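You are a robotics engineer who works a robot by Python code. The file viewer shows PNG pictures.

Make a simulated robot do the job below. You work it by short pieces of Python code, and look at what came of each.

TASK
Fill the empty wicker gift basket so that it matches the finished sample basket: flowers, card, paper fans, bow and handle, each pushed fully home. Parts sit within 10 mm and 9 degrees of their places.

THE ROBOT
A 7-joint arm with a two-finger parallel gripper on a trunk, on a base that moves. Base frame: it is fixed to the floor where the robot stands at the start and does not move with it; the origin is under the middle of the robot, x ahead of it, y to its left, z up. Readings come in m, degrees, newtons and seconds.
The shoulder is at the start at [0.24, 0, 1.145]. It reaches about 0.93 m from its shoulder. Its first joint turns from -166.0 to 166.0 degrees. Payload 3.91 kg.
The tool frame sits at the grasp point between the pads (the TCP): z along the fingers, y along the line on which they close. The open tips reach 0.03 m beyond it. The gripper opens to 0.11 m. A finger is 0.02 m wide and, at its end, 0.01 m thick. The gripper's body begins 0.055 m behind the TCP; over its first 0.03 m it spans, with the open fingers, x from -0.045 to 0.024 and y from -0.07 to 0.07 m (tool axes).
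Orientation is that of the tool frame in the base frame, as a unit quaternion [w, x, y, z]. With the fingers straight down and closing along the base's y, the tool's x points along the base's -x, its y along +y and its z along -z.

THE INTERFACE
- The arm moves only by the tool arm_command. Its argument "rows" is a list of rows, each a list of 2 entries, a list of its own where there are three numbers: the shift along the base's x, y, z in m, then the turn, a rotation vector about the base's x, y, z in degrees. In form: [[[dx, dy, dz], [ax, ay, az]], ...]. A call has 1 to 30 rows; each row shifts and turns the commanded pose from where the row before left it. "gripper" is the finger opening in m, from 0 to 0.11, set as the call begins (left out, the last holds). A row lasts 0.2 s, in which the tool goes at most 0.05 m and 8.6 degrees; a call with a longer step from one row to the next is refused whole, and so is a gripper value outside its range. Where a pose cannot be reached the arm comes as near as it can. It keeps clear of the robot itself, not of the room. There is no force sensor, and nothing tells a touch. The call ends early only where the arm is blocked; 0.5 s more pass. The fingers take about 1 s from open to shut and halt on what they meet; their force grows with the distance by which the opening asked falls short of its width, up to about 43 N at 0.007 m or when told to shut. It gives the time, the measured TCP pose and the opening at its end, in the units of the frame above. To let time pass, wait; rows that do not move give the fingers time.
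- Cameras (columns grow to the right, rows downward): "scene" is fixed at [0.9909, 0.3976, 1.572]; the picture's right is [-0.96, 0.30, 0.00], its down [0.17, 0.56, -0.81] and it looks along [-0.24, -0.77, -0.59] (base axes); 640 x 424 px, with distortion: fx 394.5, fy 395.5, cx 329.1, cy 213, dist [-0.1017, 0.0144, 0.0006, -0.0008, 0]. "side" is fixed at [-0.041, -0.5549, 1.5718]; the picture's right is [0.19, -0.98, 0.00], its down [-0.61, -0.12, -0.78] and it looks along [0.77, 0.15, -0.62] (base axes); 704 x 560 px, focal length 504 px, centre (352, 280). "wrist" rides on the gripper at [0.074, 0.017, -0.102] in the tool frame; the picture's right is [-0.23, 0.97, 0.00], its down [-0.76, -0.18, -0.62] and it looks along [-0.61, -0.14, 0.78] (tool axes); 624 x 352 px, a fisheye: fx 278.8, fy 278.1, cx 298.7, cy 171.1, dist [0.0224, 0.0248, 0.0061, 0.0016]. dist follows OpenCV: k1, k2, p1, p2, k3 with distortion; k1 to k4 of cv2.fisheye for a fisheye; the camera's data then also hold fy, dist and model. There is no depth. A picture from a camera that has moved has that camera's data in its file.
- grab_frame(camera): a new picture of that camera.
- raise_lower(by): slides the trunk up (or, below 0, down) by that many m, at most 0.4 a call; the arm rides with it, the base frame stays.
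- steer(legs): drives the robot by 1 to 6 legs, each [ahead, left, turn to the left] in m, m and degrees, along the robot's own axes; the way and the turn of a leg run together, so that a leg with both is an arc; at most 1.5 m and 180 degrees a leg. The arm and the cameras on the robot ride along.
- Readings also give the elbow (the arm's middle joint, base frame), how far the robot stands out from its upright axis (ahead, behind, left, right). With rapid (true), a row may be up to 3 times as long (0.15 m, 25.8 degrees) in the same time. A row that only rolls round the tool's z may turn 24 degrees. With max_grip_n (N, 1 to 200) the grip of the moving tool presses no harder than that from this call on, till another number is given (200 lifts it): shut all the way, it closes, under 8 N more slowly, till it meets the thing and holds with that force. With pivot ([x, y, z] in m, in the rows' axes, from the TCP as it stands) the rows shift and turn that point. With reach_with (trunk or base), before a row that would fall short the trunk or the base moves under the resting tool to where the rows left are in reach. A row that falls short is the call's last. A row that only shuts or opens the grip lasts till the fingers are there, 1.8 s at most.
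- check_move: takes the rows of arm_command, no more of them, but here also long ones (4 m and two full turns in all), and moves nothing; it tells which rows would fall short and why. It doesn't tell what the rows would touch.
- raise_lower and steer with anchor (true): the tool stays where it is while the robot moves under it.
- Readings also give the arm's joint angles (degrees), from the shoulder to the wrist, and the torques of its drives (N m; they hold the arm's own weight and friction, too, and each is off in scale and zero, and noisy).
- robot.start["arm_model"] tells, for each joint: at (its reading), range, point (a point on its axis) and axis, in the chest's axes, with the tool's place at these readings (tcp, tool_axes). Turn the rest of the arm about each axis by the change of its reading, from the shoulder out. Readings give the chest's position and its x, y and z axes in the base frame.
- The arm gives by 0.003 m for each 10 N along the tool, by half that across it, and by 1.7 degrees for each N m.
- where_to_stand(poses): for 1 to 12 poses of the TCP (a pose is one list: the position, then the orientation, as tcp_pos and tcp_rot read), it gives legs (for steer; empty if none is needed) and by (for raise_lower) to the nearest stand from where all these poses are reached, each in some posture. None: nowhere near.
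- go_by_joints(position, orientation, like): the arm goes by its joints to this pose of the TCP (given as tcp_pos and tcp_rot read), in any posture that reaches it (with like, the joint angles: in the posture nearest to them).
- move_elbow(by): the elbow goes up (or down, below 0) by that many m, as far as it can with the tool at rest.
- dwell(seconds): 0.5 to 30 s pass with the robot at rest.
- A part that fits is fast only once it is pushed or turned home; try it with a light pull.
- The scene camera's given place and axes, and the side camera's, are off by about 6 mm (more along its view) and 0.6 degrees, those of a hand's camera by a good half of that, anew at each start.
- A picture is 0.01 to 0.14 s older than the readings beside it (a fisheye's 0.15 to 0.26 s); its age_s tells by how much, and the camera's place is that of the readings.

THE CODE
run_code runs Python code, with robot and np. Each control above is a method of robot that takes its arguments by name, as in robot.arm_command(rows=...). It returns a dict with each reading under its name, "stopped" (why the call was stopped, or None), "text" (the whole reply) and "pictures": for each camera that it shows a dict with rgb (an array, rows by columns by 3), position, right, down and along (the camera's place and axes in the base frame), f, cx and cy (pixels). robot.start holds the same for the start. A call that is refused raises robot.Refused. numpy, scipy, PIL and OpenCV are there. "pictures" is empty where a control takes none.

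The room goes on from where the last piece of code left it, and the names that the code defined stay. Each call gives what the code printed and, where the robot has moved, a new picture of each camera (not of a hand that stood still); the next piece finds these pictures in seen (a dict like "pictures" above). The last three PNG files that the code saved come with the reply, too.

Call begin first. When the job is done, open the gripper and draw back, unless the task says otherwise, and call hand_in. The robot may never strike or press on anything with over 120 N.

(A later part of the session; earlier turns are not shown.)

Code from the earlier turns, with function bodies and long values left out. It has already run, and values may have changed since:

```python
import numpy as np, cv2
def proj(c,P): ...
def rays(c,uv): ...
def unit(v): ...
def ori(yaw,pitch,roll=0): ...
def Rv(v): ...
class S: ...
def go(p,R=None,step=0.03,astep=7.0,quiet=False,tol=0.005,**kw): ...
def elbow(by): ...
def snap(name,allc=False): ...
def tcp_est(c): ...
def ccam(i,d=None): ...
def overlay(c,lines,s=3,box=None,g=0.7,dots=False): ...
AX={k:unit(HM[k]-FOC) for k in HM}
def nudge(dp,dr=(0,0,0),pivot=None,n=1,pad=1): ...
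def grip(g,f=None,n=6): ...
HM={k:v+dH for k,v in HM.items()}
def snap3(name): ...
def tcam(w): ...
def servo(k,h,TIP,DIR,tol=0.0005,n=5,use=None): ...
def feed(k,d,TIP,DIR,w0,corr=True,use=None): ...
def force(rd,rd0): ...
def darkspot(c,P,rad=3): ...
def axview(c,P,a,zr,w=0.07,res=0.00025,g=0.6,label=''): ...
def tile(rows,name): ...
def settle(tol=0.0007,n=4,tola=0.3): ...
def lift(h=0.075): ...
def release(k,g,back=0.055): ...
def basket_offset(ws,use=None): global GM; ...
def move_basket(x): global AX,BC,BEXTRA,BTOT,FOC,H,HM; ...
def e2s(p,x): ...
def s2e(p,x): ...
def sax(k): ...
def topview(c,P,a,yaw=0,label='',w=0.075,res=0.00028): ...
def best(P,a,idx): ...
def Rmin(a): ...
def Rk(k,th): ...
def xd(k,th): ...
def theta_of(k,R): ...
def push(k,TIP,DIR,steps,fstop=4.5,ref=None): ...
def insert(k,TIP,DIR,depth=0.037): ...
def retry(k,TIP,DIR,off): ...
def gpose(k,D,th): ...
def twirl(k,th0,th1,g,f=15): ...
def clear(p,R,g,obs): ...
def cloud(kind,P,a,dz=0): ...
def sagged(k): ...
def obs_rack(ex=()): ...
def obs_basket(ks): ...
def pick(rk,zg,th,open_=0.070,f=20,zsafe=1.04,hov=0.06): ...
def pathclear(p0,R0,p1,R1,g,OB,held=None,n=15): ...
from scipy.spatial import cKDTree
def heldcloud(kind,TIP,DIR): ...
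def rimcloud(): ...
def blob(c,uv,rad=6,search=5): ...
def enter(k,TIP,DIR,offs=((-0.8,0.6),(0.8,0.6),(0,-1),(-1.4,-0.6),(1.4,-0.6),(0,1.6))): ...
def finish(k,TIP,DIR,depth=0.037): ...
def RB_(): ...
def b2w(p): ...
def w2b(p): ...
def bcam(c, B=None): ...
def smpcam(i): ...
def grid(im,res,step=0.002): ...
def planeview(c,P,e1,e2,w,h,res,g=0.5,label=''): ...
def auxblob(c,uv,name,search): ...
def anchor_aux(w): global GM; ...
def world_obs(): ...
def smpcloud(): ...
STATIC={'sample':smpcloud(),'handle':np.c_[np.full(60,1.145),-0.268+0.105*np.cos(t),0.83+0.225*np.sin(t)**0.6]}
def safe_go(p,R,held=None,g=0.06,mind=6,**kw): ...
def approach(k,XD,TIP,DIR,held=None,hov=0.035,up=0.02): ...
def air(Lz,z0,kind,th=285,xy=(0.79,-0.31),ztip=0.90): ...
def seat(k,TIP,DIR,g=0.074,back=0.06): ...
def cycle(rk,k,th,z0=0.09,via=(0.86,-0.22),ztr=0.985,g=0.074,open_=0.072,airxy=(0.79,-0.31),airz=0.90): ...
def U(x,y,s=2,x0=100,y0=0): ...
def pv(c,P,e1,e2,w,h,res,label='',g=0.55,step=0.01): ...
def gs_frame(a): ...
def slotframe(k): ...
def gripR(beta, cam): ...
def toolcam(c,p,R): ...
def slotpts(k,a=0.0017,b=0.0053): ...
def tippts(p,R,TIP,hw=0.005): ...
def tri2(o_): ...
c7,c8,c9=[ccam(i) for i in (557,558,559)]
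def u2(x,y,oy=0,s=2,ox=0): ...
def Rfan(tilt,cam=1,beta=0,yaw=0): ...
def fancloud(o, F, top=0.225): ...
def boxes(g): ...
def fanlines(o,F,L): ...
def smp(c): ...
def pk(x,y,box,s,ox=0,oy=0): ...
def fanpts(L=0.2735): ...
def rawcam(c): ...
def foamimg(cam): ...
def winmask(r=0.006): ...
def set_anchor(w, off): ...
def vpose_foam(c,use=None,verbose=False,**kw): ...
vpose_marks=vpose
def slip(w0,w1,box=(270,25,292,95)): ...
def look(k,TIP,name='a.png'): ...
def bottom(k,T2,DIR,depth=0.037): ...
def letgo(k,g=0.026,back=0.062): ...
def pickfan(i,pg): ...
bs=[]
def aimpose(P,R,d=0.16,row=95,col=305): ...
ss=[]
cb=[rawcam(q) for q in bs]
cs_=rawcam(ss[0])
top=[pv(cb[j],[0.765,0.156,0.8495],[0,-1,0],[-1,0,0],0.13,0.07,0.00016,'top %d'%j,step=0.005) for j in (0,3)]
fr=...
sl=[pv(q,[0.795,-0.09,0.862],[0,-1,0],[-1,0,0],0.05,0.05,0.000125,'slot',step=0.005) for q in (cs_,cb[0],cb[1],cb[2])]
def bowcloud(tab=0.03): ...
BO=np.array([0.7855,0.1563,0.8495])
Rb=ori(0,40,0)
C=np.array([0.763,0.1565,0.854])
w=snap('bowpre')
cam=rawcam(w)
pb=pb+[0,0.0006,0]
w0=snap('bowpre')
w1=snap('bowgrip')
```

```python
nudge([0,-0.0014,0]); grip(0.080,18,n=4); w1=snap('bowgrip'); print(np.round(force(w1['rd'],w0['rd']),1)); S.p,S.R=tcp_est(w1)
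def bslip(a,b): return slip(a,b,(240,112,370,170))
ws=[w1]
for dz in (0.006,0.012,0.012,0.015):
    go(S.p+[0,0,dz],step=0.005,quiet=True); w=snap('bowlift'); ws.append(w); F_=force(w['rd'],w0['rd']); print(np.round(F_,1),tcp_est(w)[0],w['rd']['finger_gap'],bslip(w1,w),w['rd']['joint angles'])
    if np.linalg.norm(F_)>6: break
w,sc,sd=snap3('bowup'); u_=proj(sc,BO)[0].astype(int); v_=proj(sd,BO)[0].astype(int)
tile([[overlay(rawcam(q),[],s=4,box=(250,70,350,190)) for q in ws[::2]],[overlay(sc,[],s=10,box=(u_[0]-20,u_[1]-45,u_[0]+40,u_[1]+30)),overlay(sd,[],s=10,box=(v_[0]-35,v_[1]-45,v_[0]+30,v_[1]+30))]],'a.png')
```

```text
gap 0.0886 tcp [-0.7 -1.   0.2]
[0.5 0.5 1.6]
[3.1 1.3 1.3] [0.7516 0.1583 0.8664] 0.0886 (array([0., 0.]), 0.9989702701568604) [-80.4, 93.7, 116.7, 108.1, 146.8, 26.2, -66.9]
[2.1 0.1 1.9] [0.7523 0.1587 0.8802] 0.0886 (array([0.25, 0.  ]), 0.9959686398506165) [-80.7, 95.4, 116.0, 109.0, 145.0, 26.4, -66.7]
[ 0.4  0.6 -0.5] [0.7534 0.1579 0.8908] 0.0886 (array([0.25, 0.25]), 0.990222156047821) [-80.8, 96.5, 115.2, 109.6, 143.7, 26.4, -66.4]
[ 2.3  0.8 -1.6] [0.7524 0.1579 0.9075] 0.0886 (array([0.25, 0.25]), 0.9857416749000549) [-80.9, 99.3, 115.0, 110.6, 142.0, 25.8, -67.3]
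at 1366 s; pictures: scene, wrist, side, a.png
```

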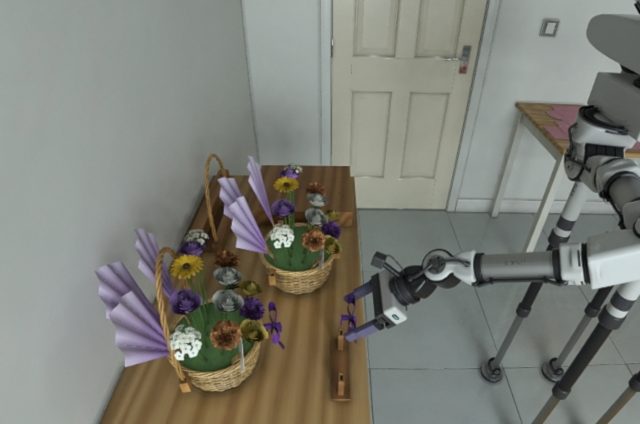

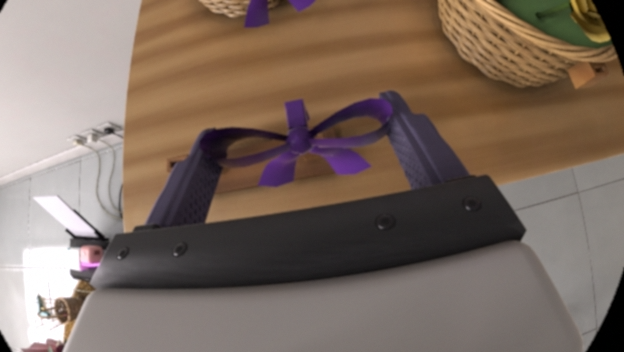

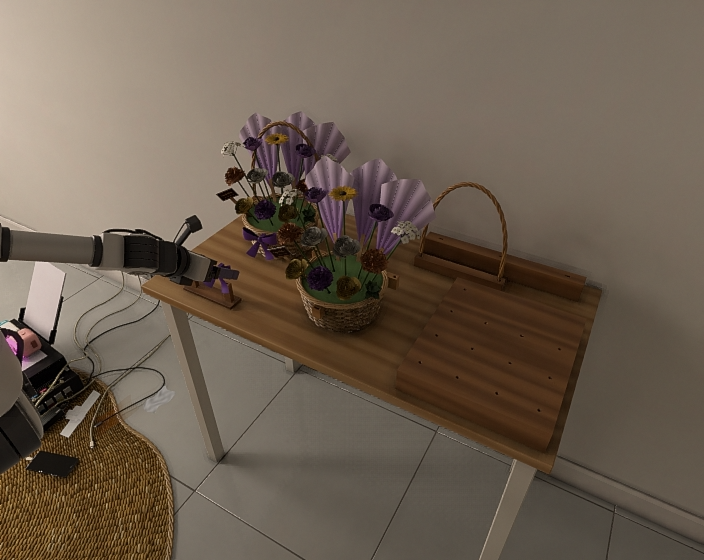

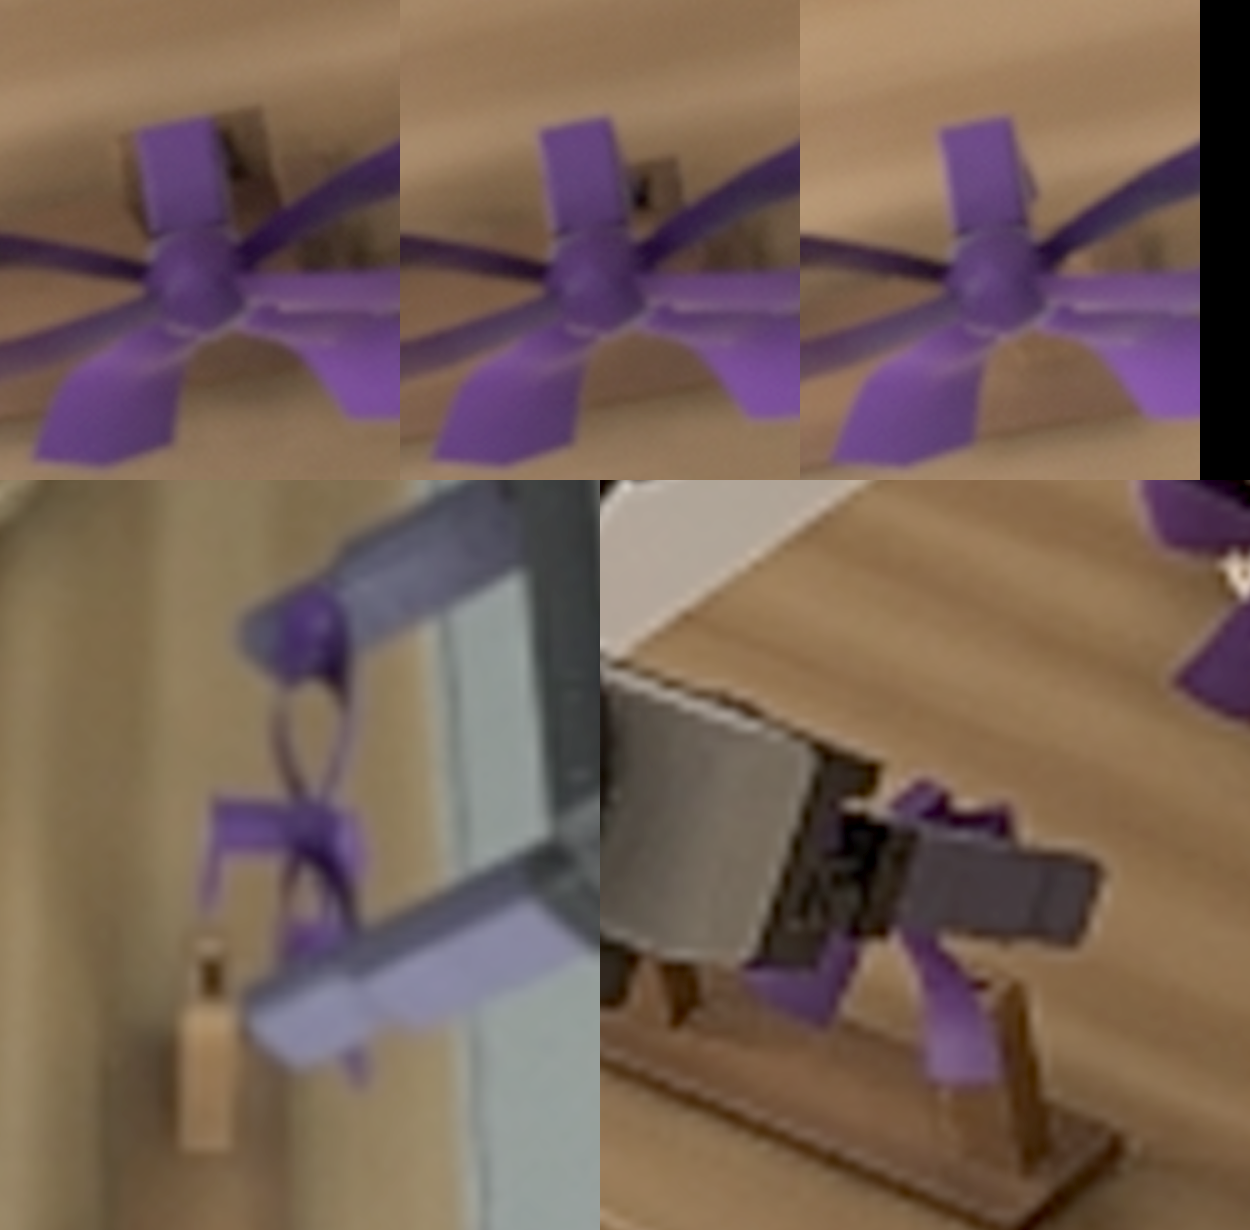

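```python
wb0=w; del STATIC['bow']
p1,R1=tcp_est(w1); BOT=(BO+[0,0.001,0]-p1)@R1; RBT=R1.T   # bow origin and axes in the tool frame
BOWT=bowcloud()@RBT.T+BOT; print(BOT)
safe_go(S.p+[-0.01,0,0.06],None,BOWT,0.089,mind=5)
Rp=Rv([20,0,0])@Rb
safe_go([0.72,0.27,1.25],Rp,BOWT,0.089,mind=20)
w,sc,sd=snap3('bowshow'); p_,R_=tcp_est(w); print(bslip(w1,w),w['rd']['joint angles'])
Ob=p_+R_@BOT; Fb=R_@RBT; print(Ob,np.degrees(np.arccos(unit(sc['position']-Ob)@Fb[:,1])))
u_=proj(sc,Ob)[0].astype(int)
tile([[pv(sc,Ob+Fb@[-0.01,0.005,-0.012],Fb[:,0],-Fb[:,2],0.06,0.07,0.0001,'scene, left face',step=0.005),overlay(sc,[],s=10,box=(u_[0]-20,u_[1]-35,u_[0]+50,u_[1]+35))]],'a.png')
```

```text
[0.0113 0.0011 0.0343]
(array([-0.25,  0.25]), 0.9017481803894043) [-93.6, 109.4, 72.1, 99.9, 93.3, 56.5, -7.0]
[0.7549 0.2732 1.2357] 18.40655900114325
at 1371 s; pictures: scene, wrist, side, a.png
```

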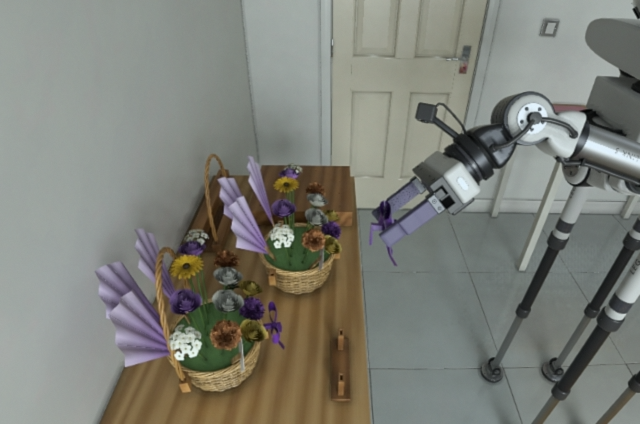

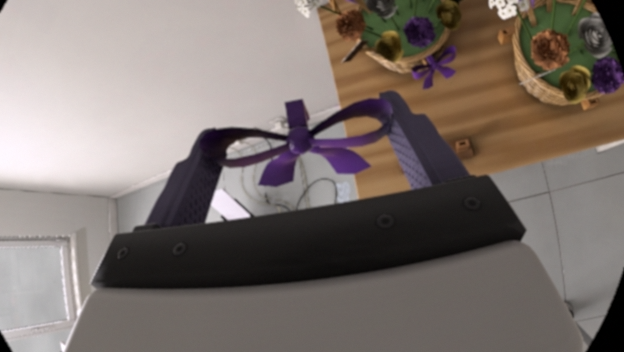

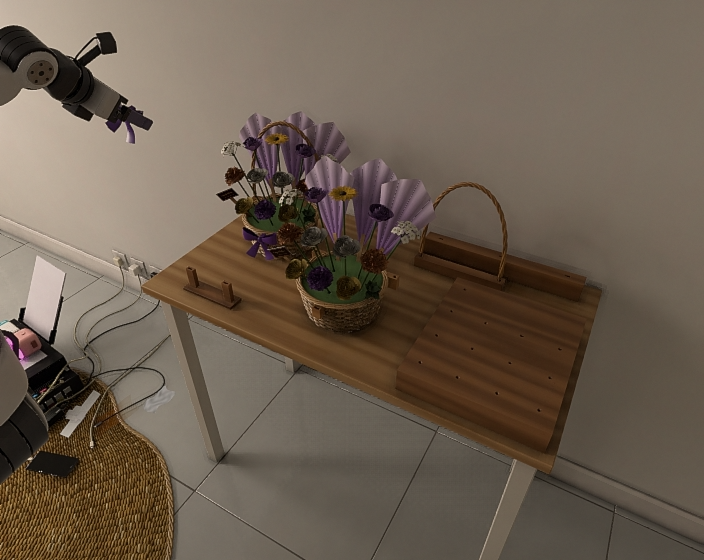

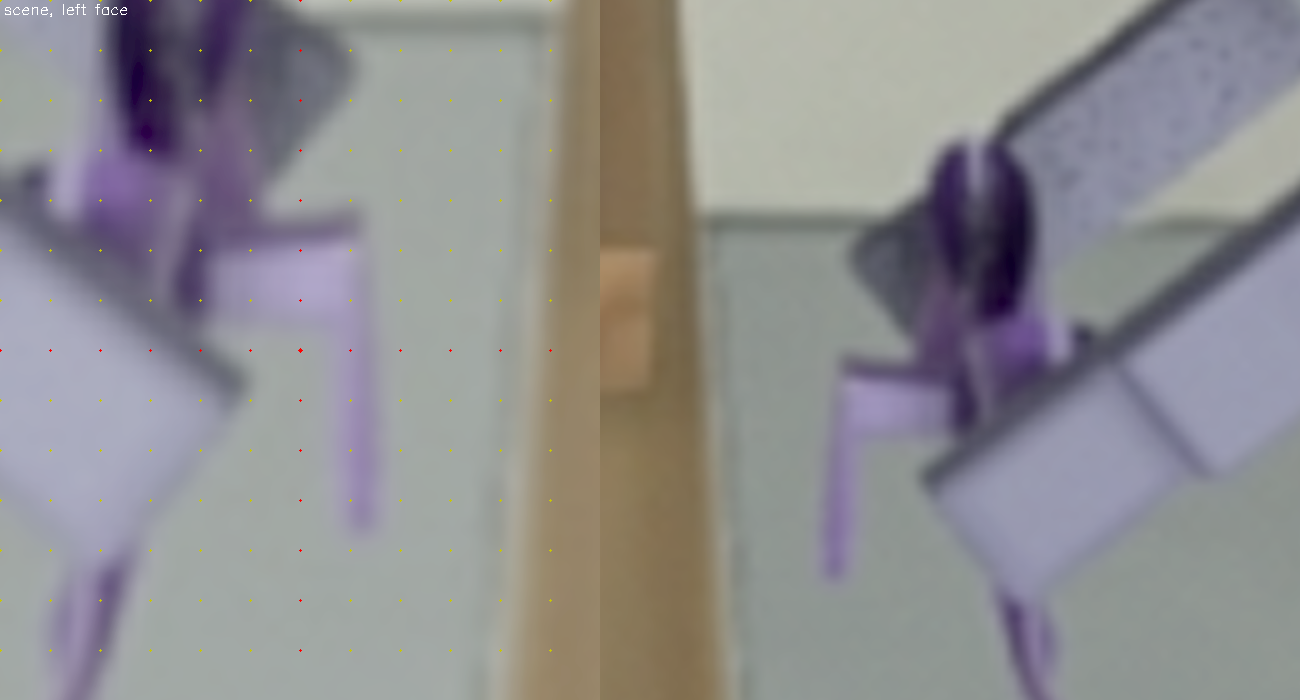

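```python
tw=tcam(w1); nb=RBT[:,2]
cs2=[]
for uv in (pk(137,131,(250,70),4),pk(210,117,(250,70),4)):
    r_=rays(tw,[uv])[0]; X=tw['position']+r_*((BOT-tw['position'])@nb)/(r_@nb); cs2.append(X); print(np.round((X-BOT)@RBT*1e3,2))
BOT2=np.mean(cs2,0)
TIP=BOT2+RBT@[0.0003,0,-0.0304]; DIR=RBT@np.array([np.sin(np.radians(3.2)),0,-np.cos(np.radians(3.2))]); print(TIP,DIR)
RBf=RB_()@Rv([0,3.2,0])@R1; print(RBf@DIR)
BSL=np.array([0.7920,-0.0890,0.8656])
STATIC['block']=np.array([[u_,v_,z_] for u_ in (0.786,0.8) for v_ in (-0.099,-0.079) for z_ in np.arange(0.835,0.866,0.005)])
def bowpose(h,du=0,dv=0): return BSL+RB_()@[du,dv,h]-RBf@TIP,RBf
for a_ in ((0.012,-0.04,0),(0.012,0,0),(0.003,0,0),(-0.02,0,0)):
    p,R=bowpose(*a_); Hh=BOWT@R.T+p; OB=world_obs(); d={n:round(cKDTree(P).query(Hh)[0].min()*1e3,1) for n,P in OB.items()}
    print(a_,p,clear(p,R,0.089,OB),clear(p,R,0.11,OB),sorted(d.items(),key=lambda a:a[1])[:4])
safe_go([0.70,0.10,1.02],Rb,BOWT,0.089,mind=20); elbow(0.1)
safe_go(*bowpose(0.03,-0.05,0.07),BOWT,0.089,mind=10); sv=[snap('bslot')]
safe_go(*bowpose(0.012,-0.04,0.0),BOWT,0.089,mind=10,step=0.015); settle(); sv.append(snap('bslot')); print(S.last['joint angles'])
tile([[pv(rawcam(q),BSL,[0,-1,0],[-1,0,0],0.04,0.04,0.0001,'slot',step=0.002) for q in [ss[0],bs[0],wb0]+sv]],'a.png')
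```

```text
[ 0.39  5.64 -0.  ]
[ 0.12 -4.42  0.  ]
[-0.0117  0.0005  0.0543] [-0.7294  0.0002  0.6841]
[ 0.  0. -1.]
(0.012, -0.04, 0) [ 0.7204 -0.0893  0.9233] (np.float64(38.2), 'F3', 7) (np.float64(37.9), 'F3', 7) [('F2', np.float64(35.9)), ('rim', np.float64(36.8)), ('block', np.float64(38.0)), ('F3', np.float64(48.0))]
(0.012, 0, 0) [ 0.7604 -0.0888  0.9233] (np.float64(4.2), 'F3', 7) (np.float64(3.5), 'F3', 7) [('F2', np.float64(5.4)), ('rim', np.float64(5.7)), ('F3', np.float64(11.5)), ('F1', np.float64(12.4))]
(0.003, 0, 0) [ 0.7604 -0.0888  0.9143] (np.float64(10.4), 'F3', 7) (np.float64(10.1), 'F3', 7) [('rim', np.float64(4.6)), ('block', np.float64(7.5)), ('F2', np.float64(13.4)), ('F3', np.float64(13.4))]
(-0.02, 0, 0) [ 0.7604 -0.0888  0.8913] (np.float64(11.2), 'rim', 4) (np.float64(14.3), 'rim', 4) [('rim', np.float64(2.4)), ('block', np.float64(6.4)), ('F3', np.float64(28.0)), ('F1', np.float64(28.9))]
elbow [0.2399 0.2715 1.2411] [-89.9, 105.6, 97.4, 128.2, 126.7, 39.5, -61.9] [ 1.  -1.9 -0.7]
 settled [ 0.1 -0.1  0.2] [-0.01  0.22  0.13] 2
[-60.9, 88.6, 105.3, 128.7, 148.2, 67.2, -83.6]
at 1382 s; pictures: scene, wrist, side, a.png
```

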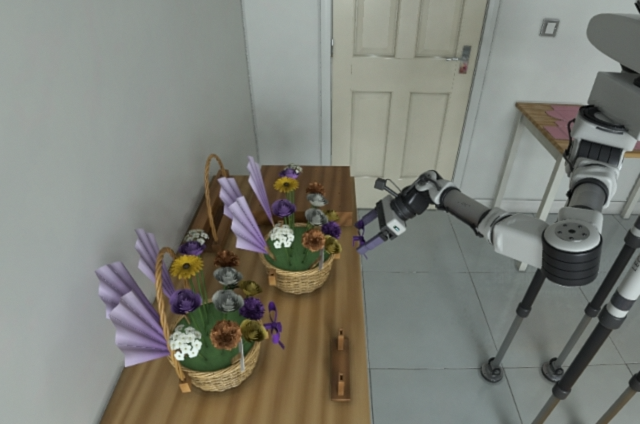

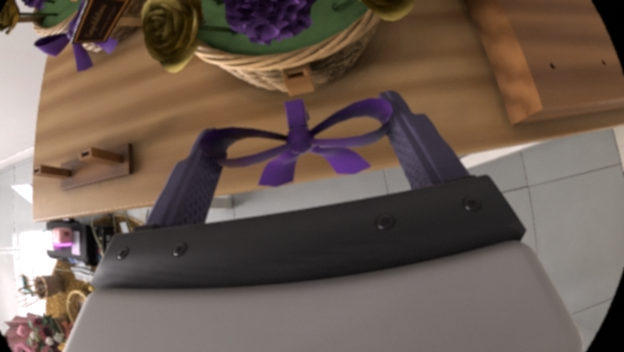

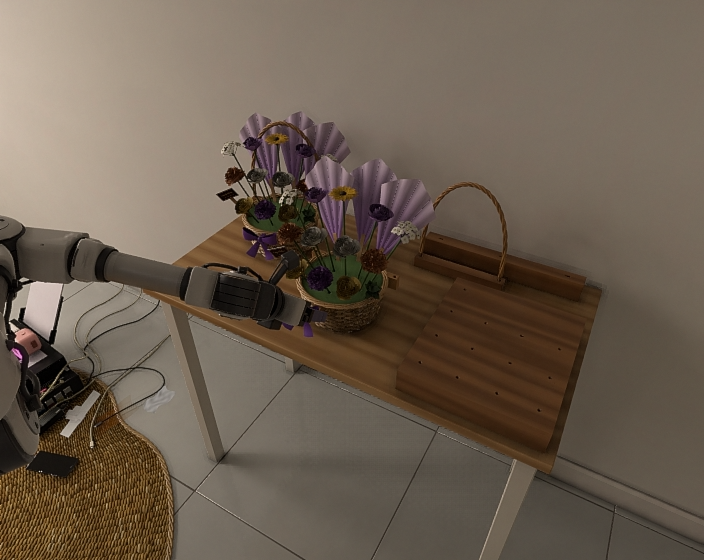

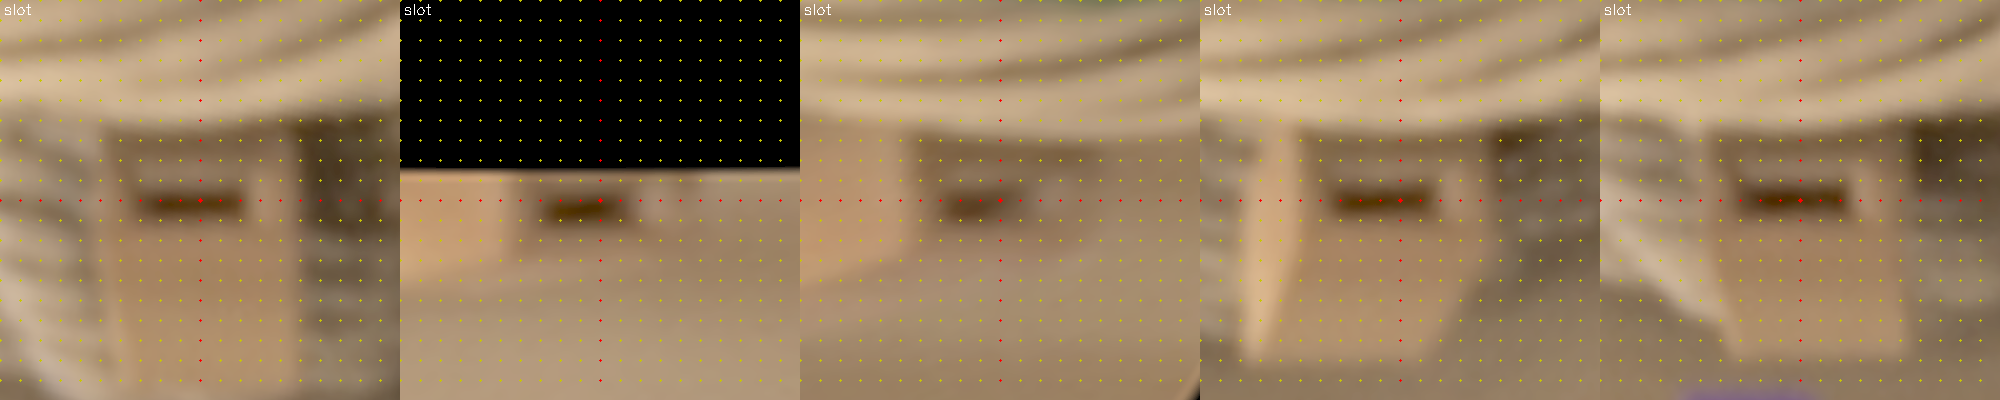

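```python
BSL=BSL+[0.0009,-0.0007,0]
k='BW'; HM[k]=BSL.copy(); AX[k]=np.array([0,0,1.0])
def vpose_raw(c,use=None,verbose=False,**kw):
    c['ref']=tcp_est(c); c['nh']=0; c['lm']=[]; c['corr']=np.zeros(6); return c['ref']
vpose=vpose_raw
slip_fan=slip
def slip(w0,w1,box=(240,112,370,170)): return slip_fan(w0,w1,box)
safe_go(*bowpose(0.006,-0.02,0),BOWT,0.089,mind=5,step=0.008)
safe_go(*bowpose(0.005,0,0),BOWT,0.089,mind=3,step=0.005)
w,hh,lat=servo(k,0.004,TIP,DIR,n=6)
w,sc,sd=snap3('bowhov'); p_,R_=tcp_est(w); print(bslip(w1,w))
blk=np.array([BSL+[a_,b_,0] for a_ in(-0.0058,0.0058) for b_ in(-0.0098,0.0098)]); tp=np.array([p_+R_@(TIP+[0,d,0]) for d in(-0.005,0.005)])
u_=proj(sc,BSL)[0].astype(int)
tile([[overlay(rawcam(w),[blk,tp[:1],tp[1:]],s=8,box=(250,70,350,170)),overlay(sc,[blk,tp[:1],tp[1:]],s=14,box=(u_[0]-20,u_[1]-35,u_[0]+30,u_[1]+22))]],'a.png')
```

```text
h 7.1 lat [-0.72  1.34] ang [-0.   0.2] nh 0
 h 2.7 lat [ 0.65 -0.32] ang [-0.    0.21] nh 0
 h 3.9 lat [-0.35 -1.27] ang [-0.03  0.16] nh 0
 h 4.4 lat [0.37 0.12] ang [-0.02  0.19] nh 0
 h 4.5 lat [0.37 0.12] ang [-0.03  0.19] nh 0
 h 4.4 lat [0.33 0.13] ang [-0.03  0.19] nh 0
(array([0.25, 0.  ]), 0.9842632412910461)
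at 1391 s; pictures: scene, wrist, side, a.png
```

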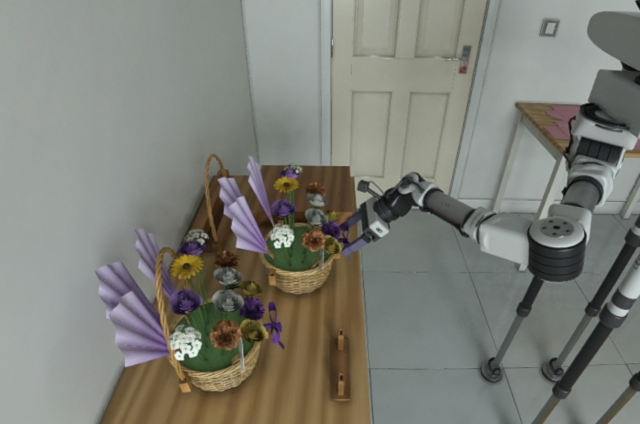

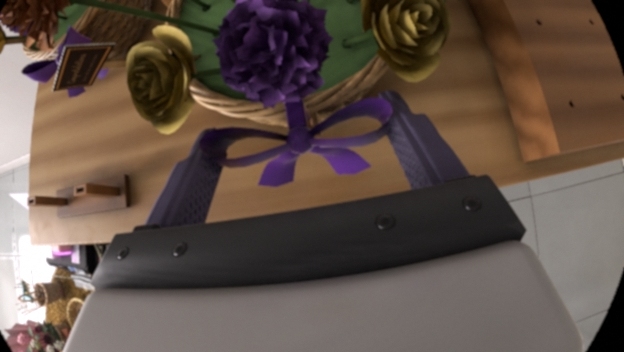

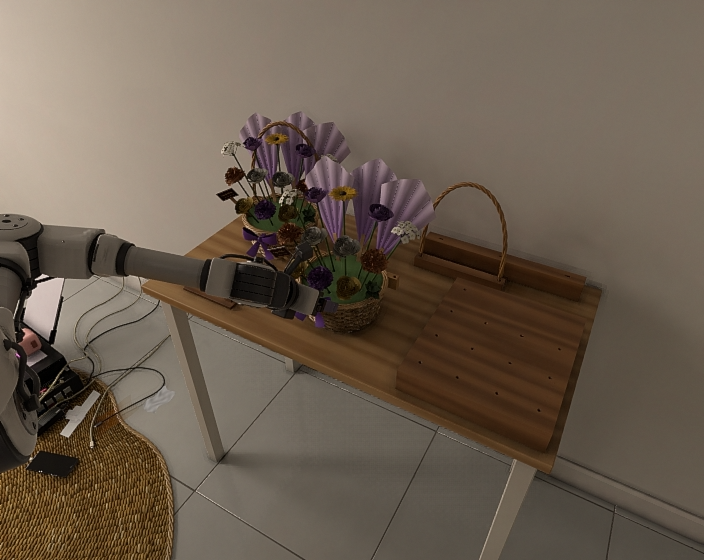

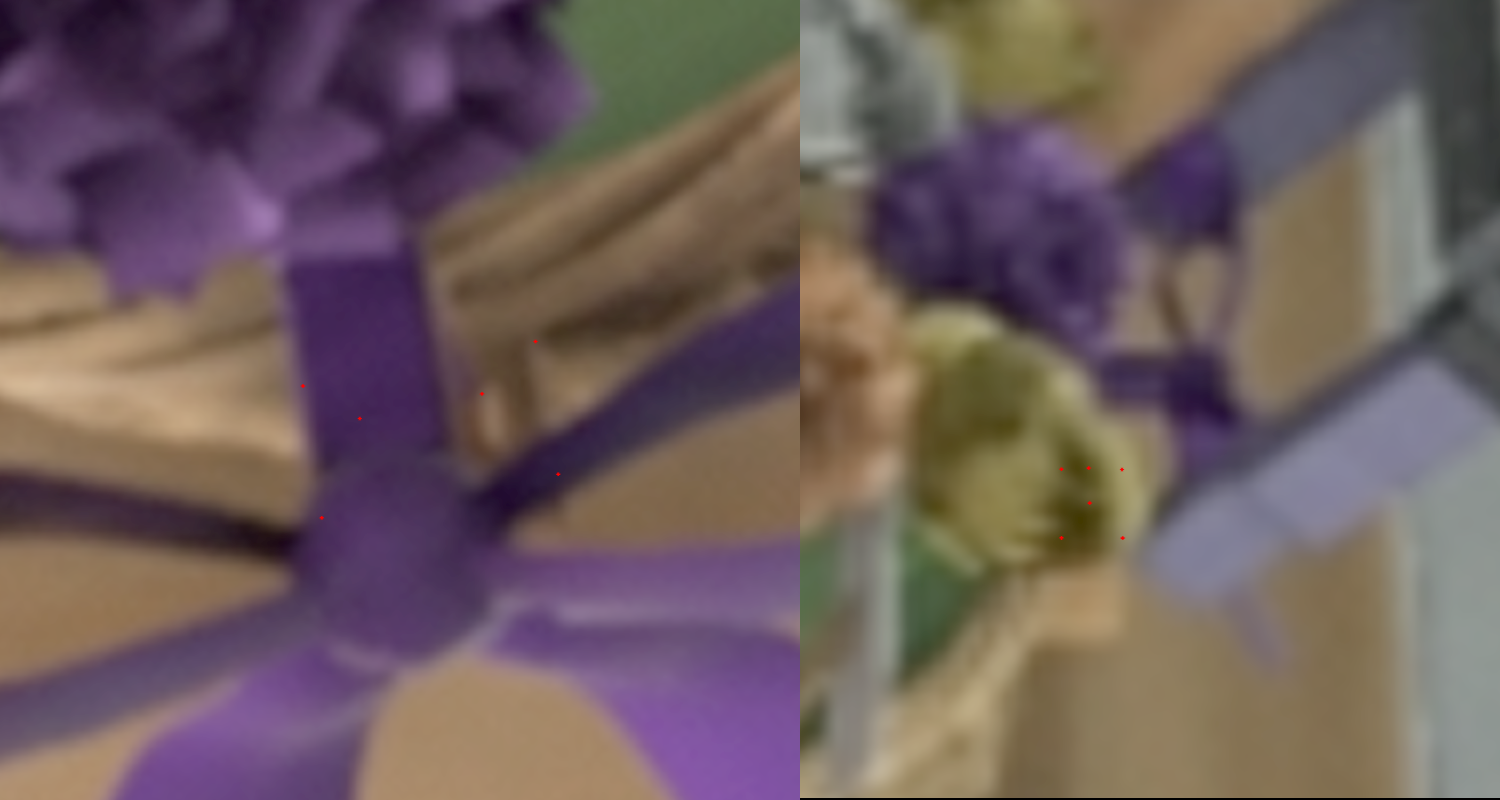

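```python
S.hc=hh; S.lat=np.zeros(3); S.w0=w; S.wprev=w
w,hh,ok=push(k,TIP,DIR,(0.004,0.003,0.003,0.003),fstop=3.5); print(ok)
if ok: w,hh,ok=bottom(k,TIP,DIR,depth=0.022)
w,sc,sd=snap3('bowin'); p_,R_=tcp_est(w); print(bslip(w1,w)); tp=np.array([p_+R_@(TIP+[0,d,0]) for d in(-0.005,0.005)])
tile([[overlay(rawcam(w),[blk],s=8,box=(250,70,350,170)),overlay(sc,[blk],s=14,box=(u_[0]-20,u_[1]-35,u_[0]+30,u_[1]+22))]],'a.png')
```

```text
cmd 0.4 h 0.5 dF -0.1 [-0.6 -0. ] lat [-0.3  0.6] slip [0. 0.] nh 0
  cmd -2.6 h -2.0 dF -0.0 [ 0.1 -0. ] lat [ 0.1 -0. ] slip [0. 0.] nh 0
  cmd -5.6 h -5.9 dF -0.7 [ 0.1 -0.4] lat [ 0.1 -1.1] slip [0. 0.] nh 0
  cmd -8.6 h -8.0 dF 1.0 [-0.4  2.4] lat [-0.6 -0.4] slip [0. 0.] nh 0
True
  cmd -12.8 h -11.3 dF 0.9 [-0.4  0.2] lat [-0.5  0.3] slip [0. 0.] nh 0
  cmd -17.0 h -16.5 dF 0.5 [ 1.  -1.2] lat [-0.7  1.2] slip [0. 0.] nh 0
  cmd -20.0 h -19.8 dF -0.5 [1.  0.5] lat [-0.1  0.2] slip [0. 0.] nh 0
  cmd -22.0 h -21.7 dF -0.4 [0.5 0.1] lat [0.  0.4] slip [0. 0.] nh 0
  cmd -23.5 h -21.1 dF 2.6 [-0.9 -0.2] lat [0.2 0.8] slip [0. 0.] nh 0
  cmd -25.0 h -20.3 dF 6.3 [-4.3 -0.6] lat [0.1 0.3] slip [0. 0.] nh 0
stop at -20.3 by force True
(array([0., 0.]), 0.9869222640991211)
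at 1402 s; pictures: scene, wrist, side, a.png
```

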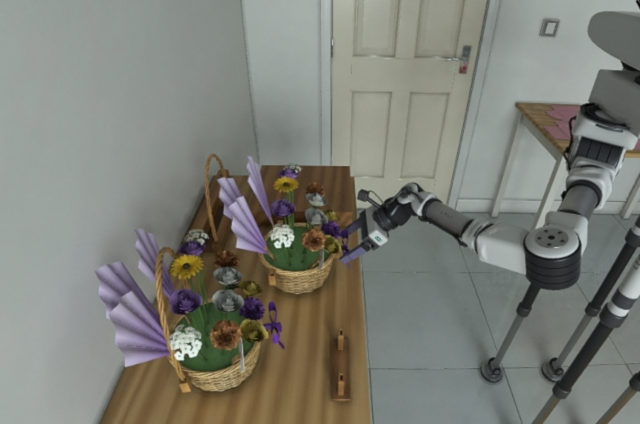

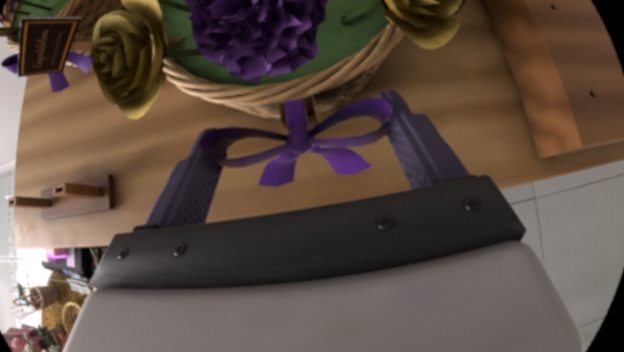

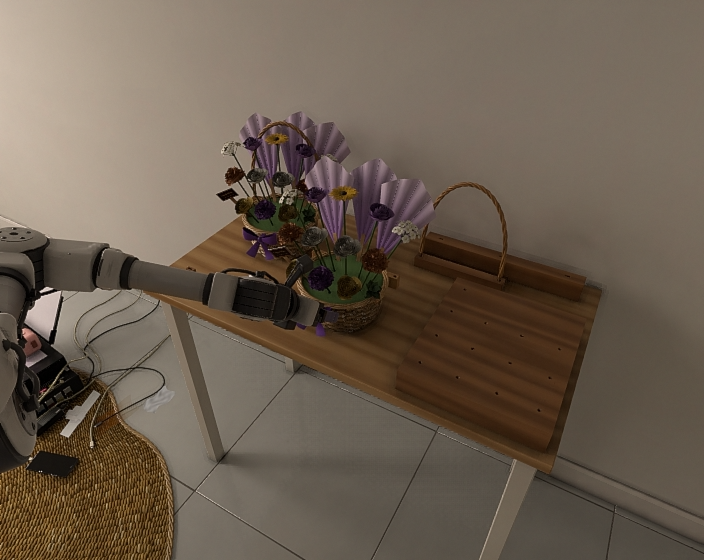

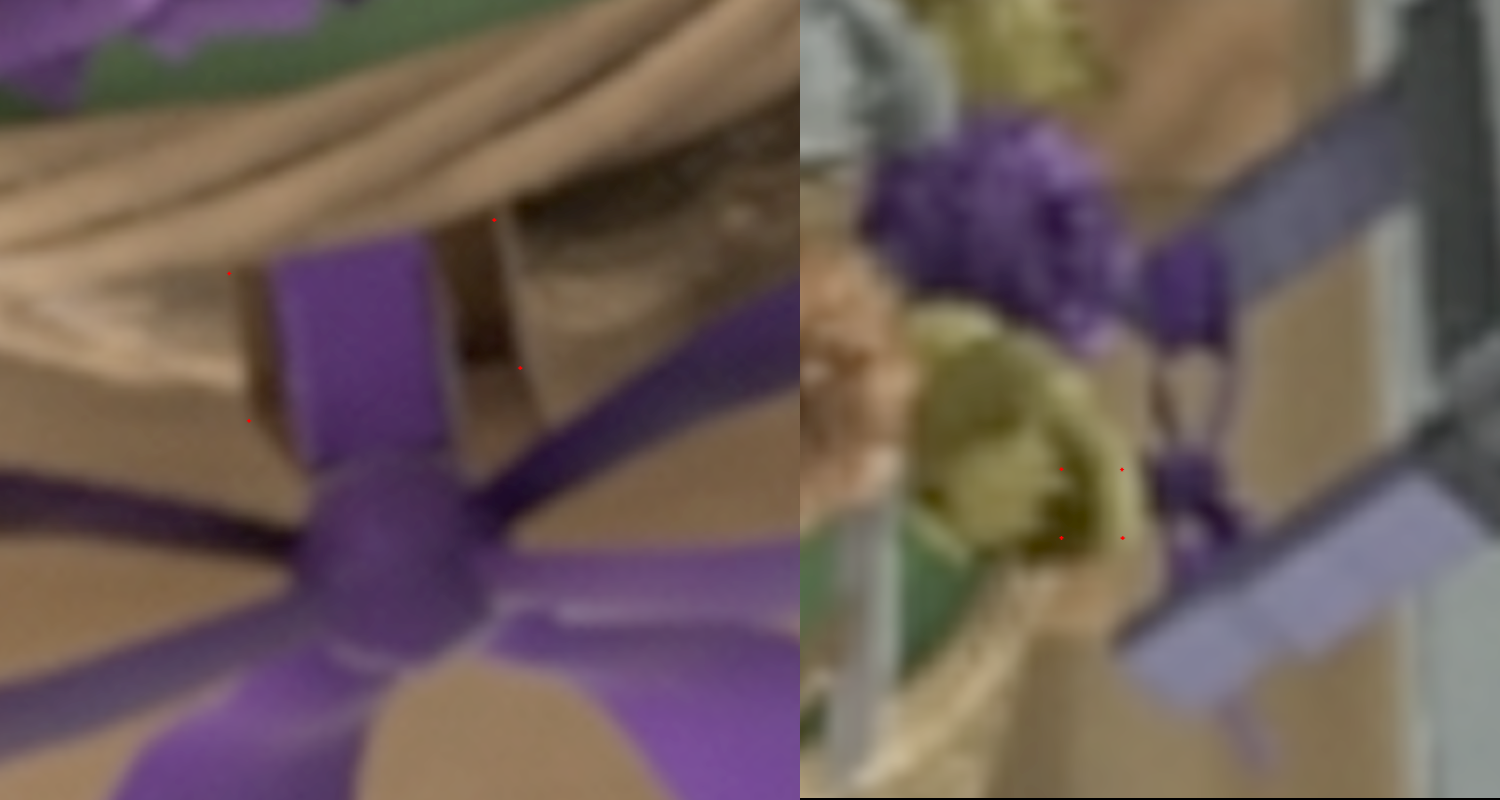

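```python
nudge([0,0,0.0028]); grip(0.11,n=6); wr=snap('rel'); S.p,S.R=tcp_est(wr)
go(S.p-S.R[:,2]*0.03+[-0.005,0,0],step=0.008,quiet=True); wa=snap('after')
go(S.p+[-0.04,0,0.01],step=0.015,quiet=True); wb,sc,sd=snap3('after')
BWO=BSL+[0.0012,0,0.0088]; STATIC['bow']=bowcloud()@RB_().T+BWO
Lb=w2b(STATIC['bow'])
sel=Lb[list(range(0,len(Lb),3))]
ims=[overlay(rawcam(wb),[STATIC['bow'][::3]],s=4,box=(210,20,410,170))]
for i in (19,21,491):
    cam=smpcam(i); u_=proj(cam,w2b(BWO))[0].astype(int); ims.append(overlay(cam,[sel],s=5,box=(max(u_[0]-80,0),max(u_[1]-50,0),u_[0]+80,u_[1]+70)))
tile([ims[:2],ims[2:]],'a.png')
```

```text
gap 0.1096 tcp [ 2.9  0.6 -2.4]
at 1409 s; pictures: scene, wrist, side, a.png
```

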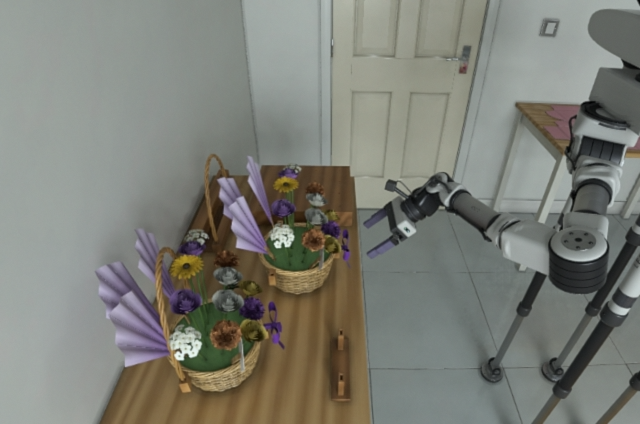

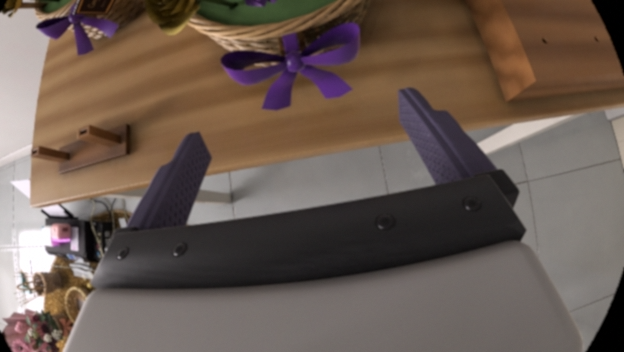

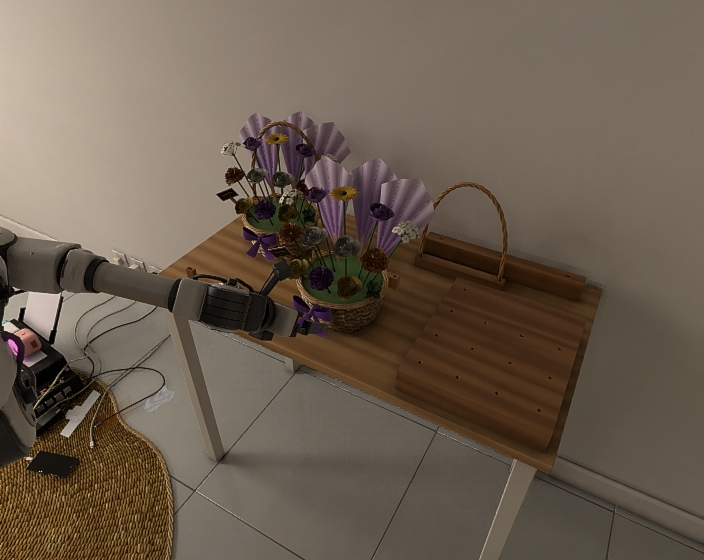

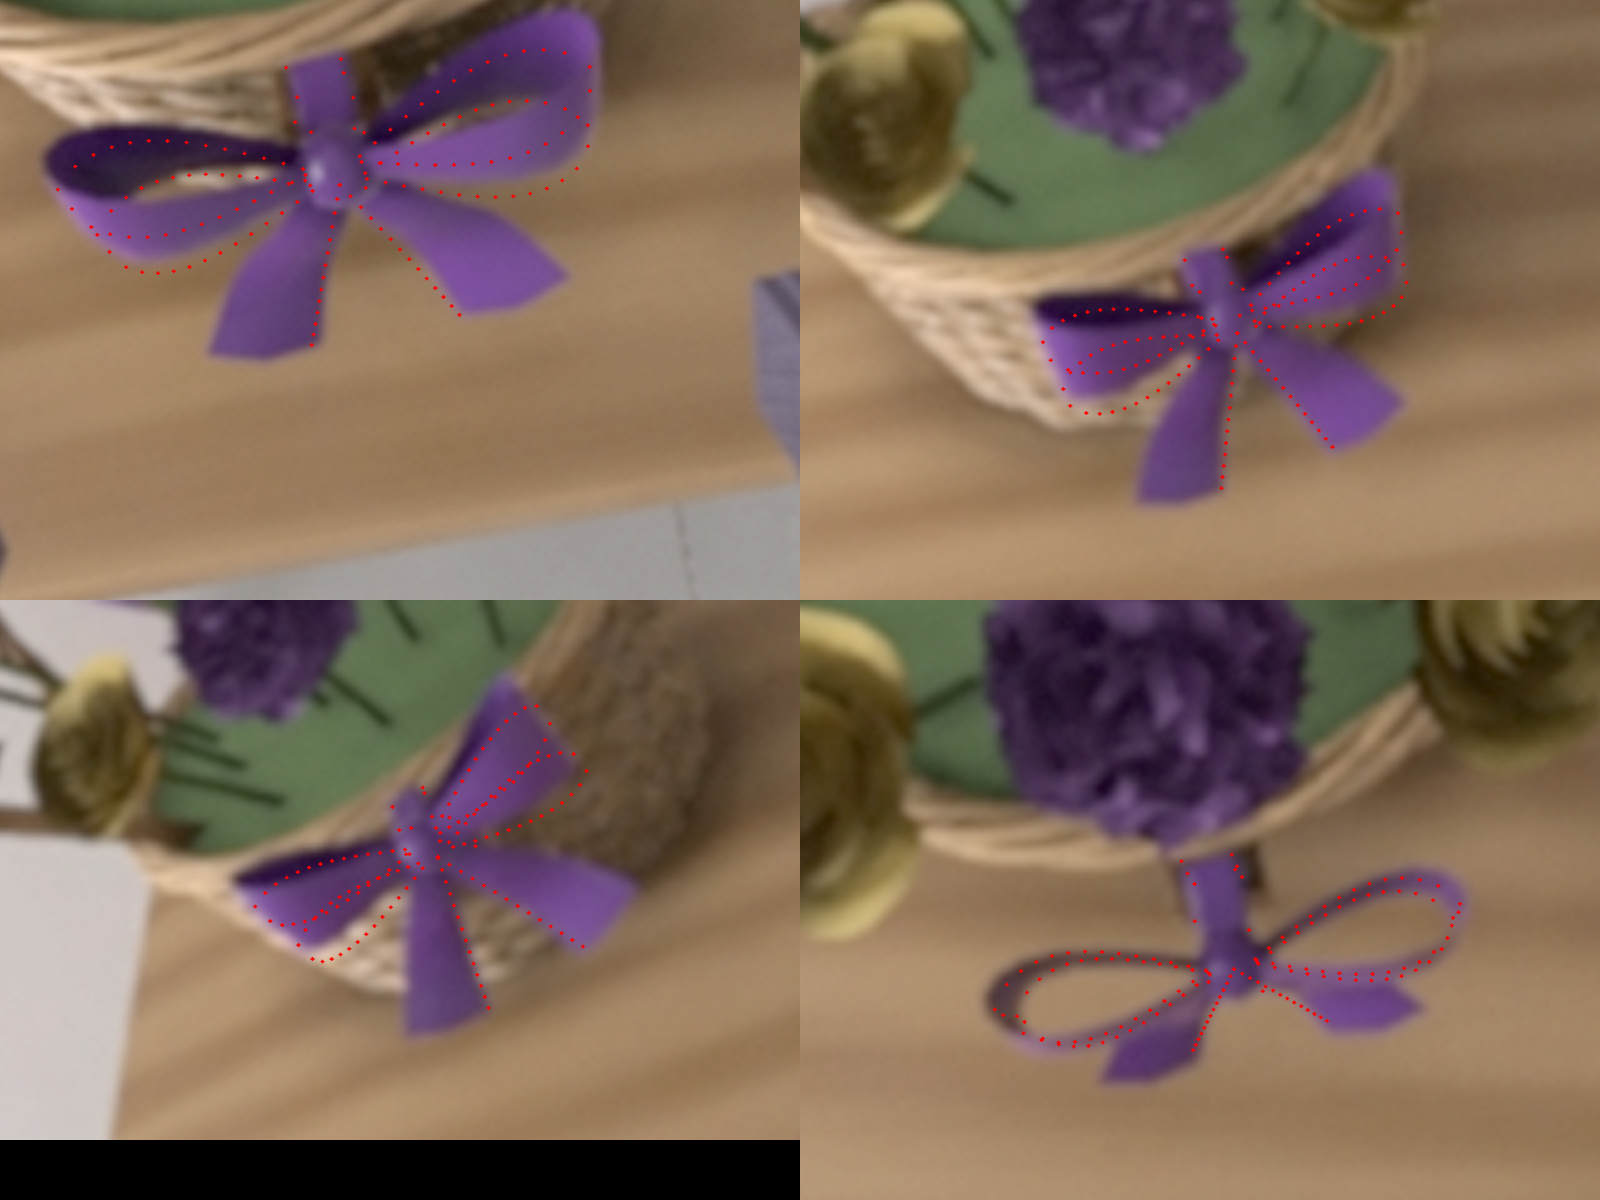

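```python
vpose=vpose_marks
ims=[pv(q,[1.147,-0.268,0.925],[0,-1,0],[0,0,-1],0.26,0.30,0.0005,n_,step=0.01) for q,n_ in ((c7,'557'),(c8,'558'),(sd,'side'))]
ims2=[pv(q,[0.055,0,0.11],[0,-1,0],[0,0,-1],0.26,0.30,0.0005,n_,step=0.01) for q,n_ in ((smpcam(13),'13'),(smpcam(14),'14'),(smpcam(18),'18'))]
tile([ims,ims2],'a.png')
ims=[pv(ccam(i),[1.147,v_,0.815],[0,-1,0],[-1,0,0],0.05,0.05,0.000125,str(i),step=0.005) for i,v_ in ((565,-0.165),(566,-0.165),(567,-0.165),(566,-0.371))]
ims2=[pv(q,[1.147,v_,0.825],[0,-1,0],[0,0,-1],0.05,0.07,0.000125,'',step=0.005) for q,v_ in ((c7,-0.165),(c8,-0.165),(c7,-0.371),(c8,-0.371))]
ims3=[pv(q,[0.055,v_,0.005],[0,-1,0],[0,0,-1],0.05,0.07,0.000125,'',step=0.005) for q,v_ in ((smpcam(17),-0.103),(smpcam(18),-0.103),(smpcam(16),-0.103),(smpcam(489),0.103))]
tile([ims,ims2,ims3],'b.png')
```

```text
at 1409 s; pictures: a.png, b.png
```

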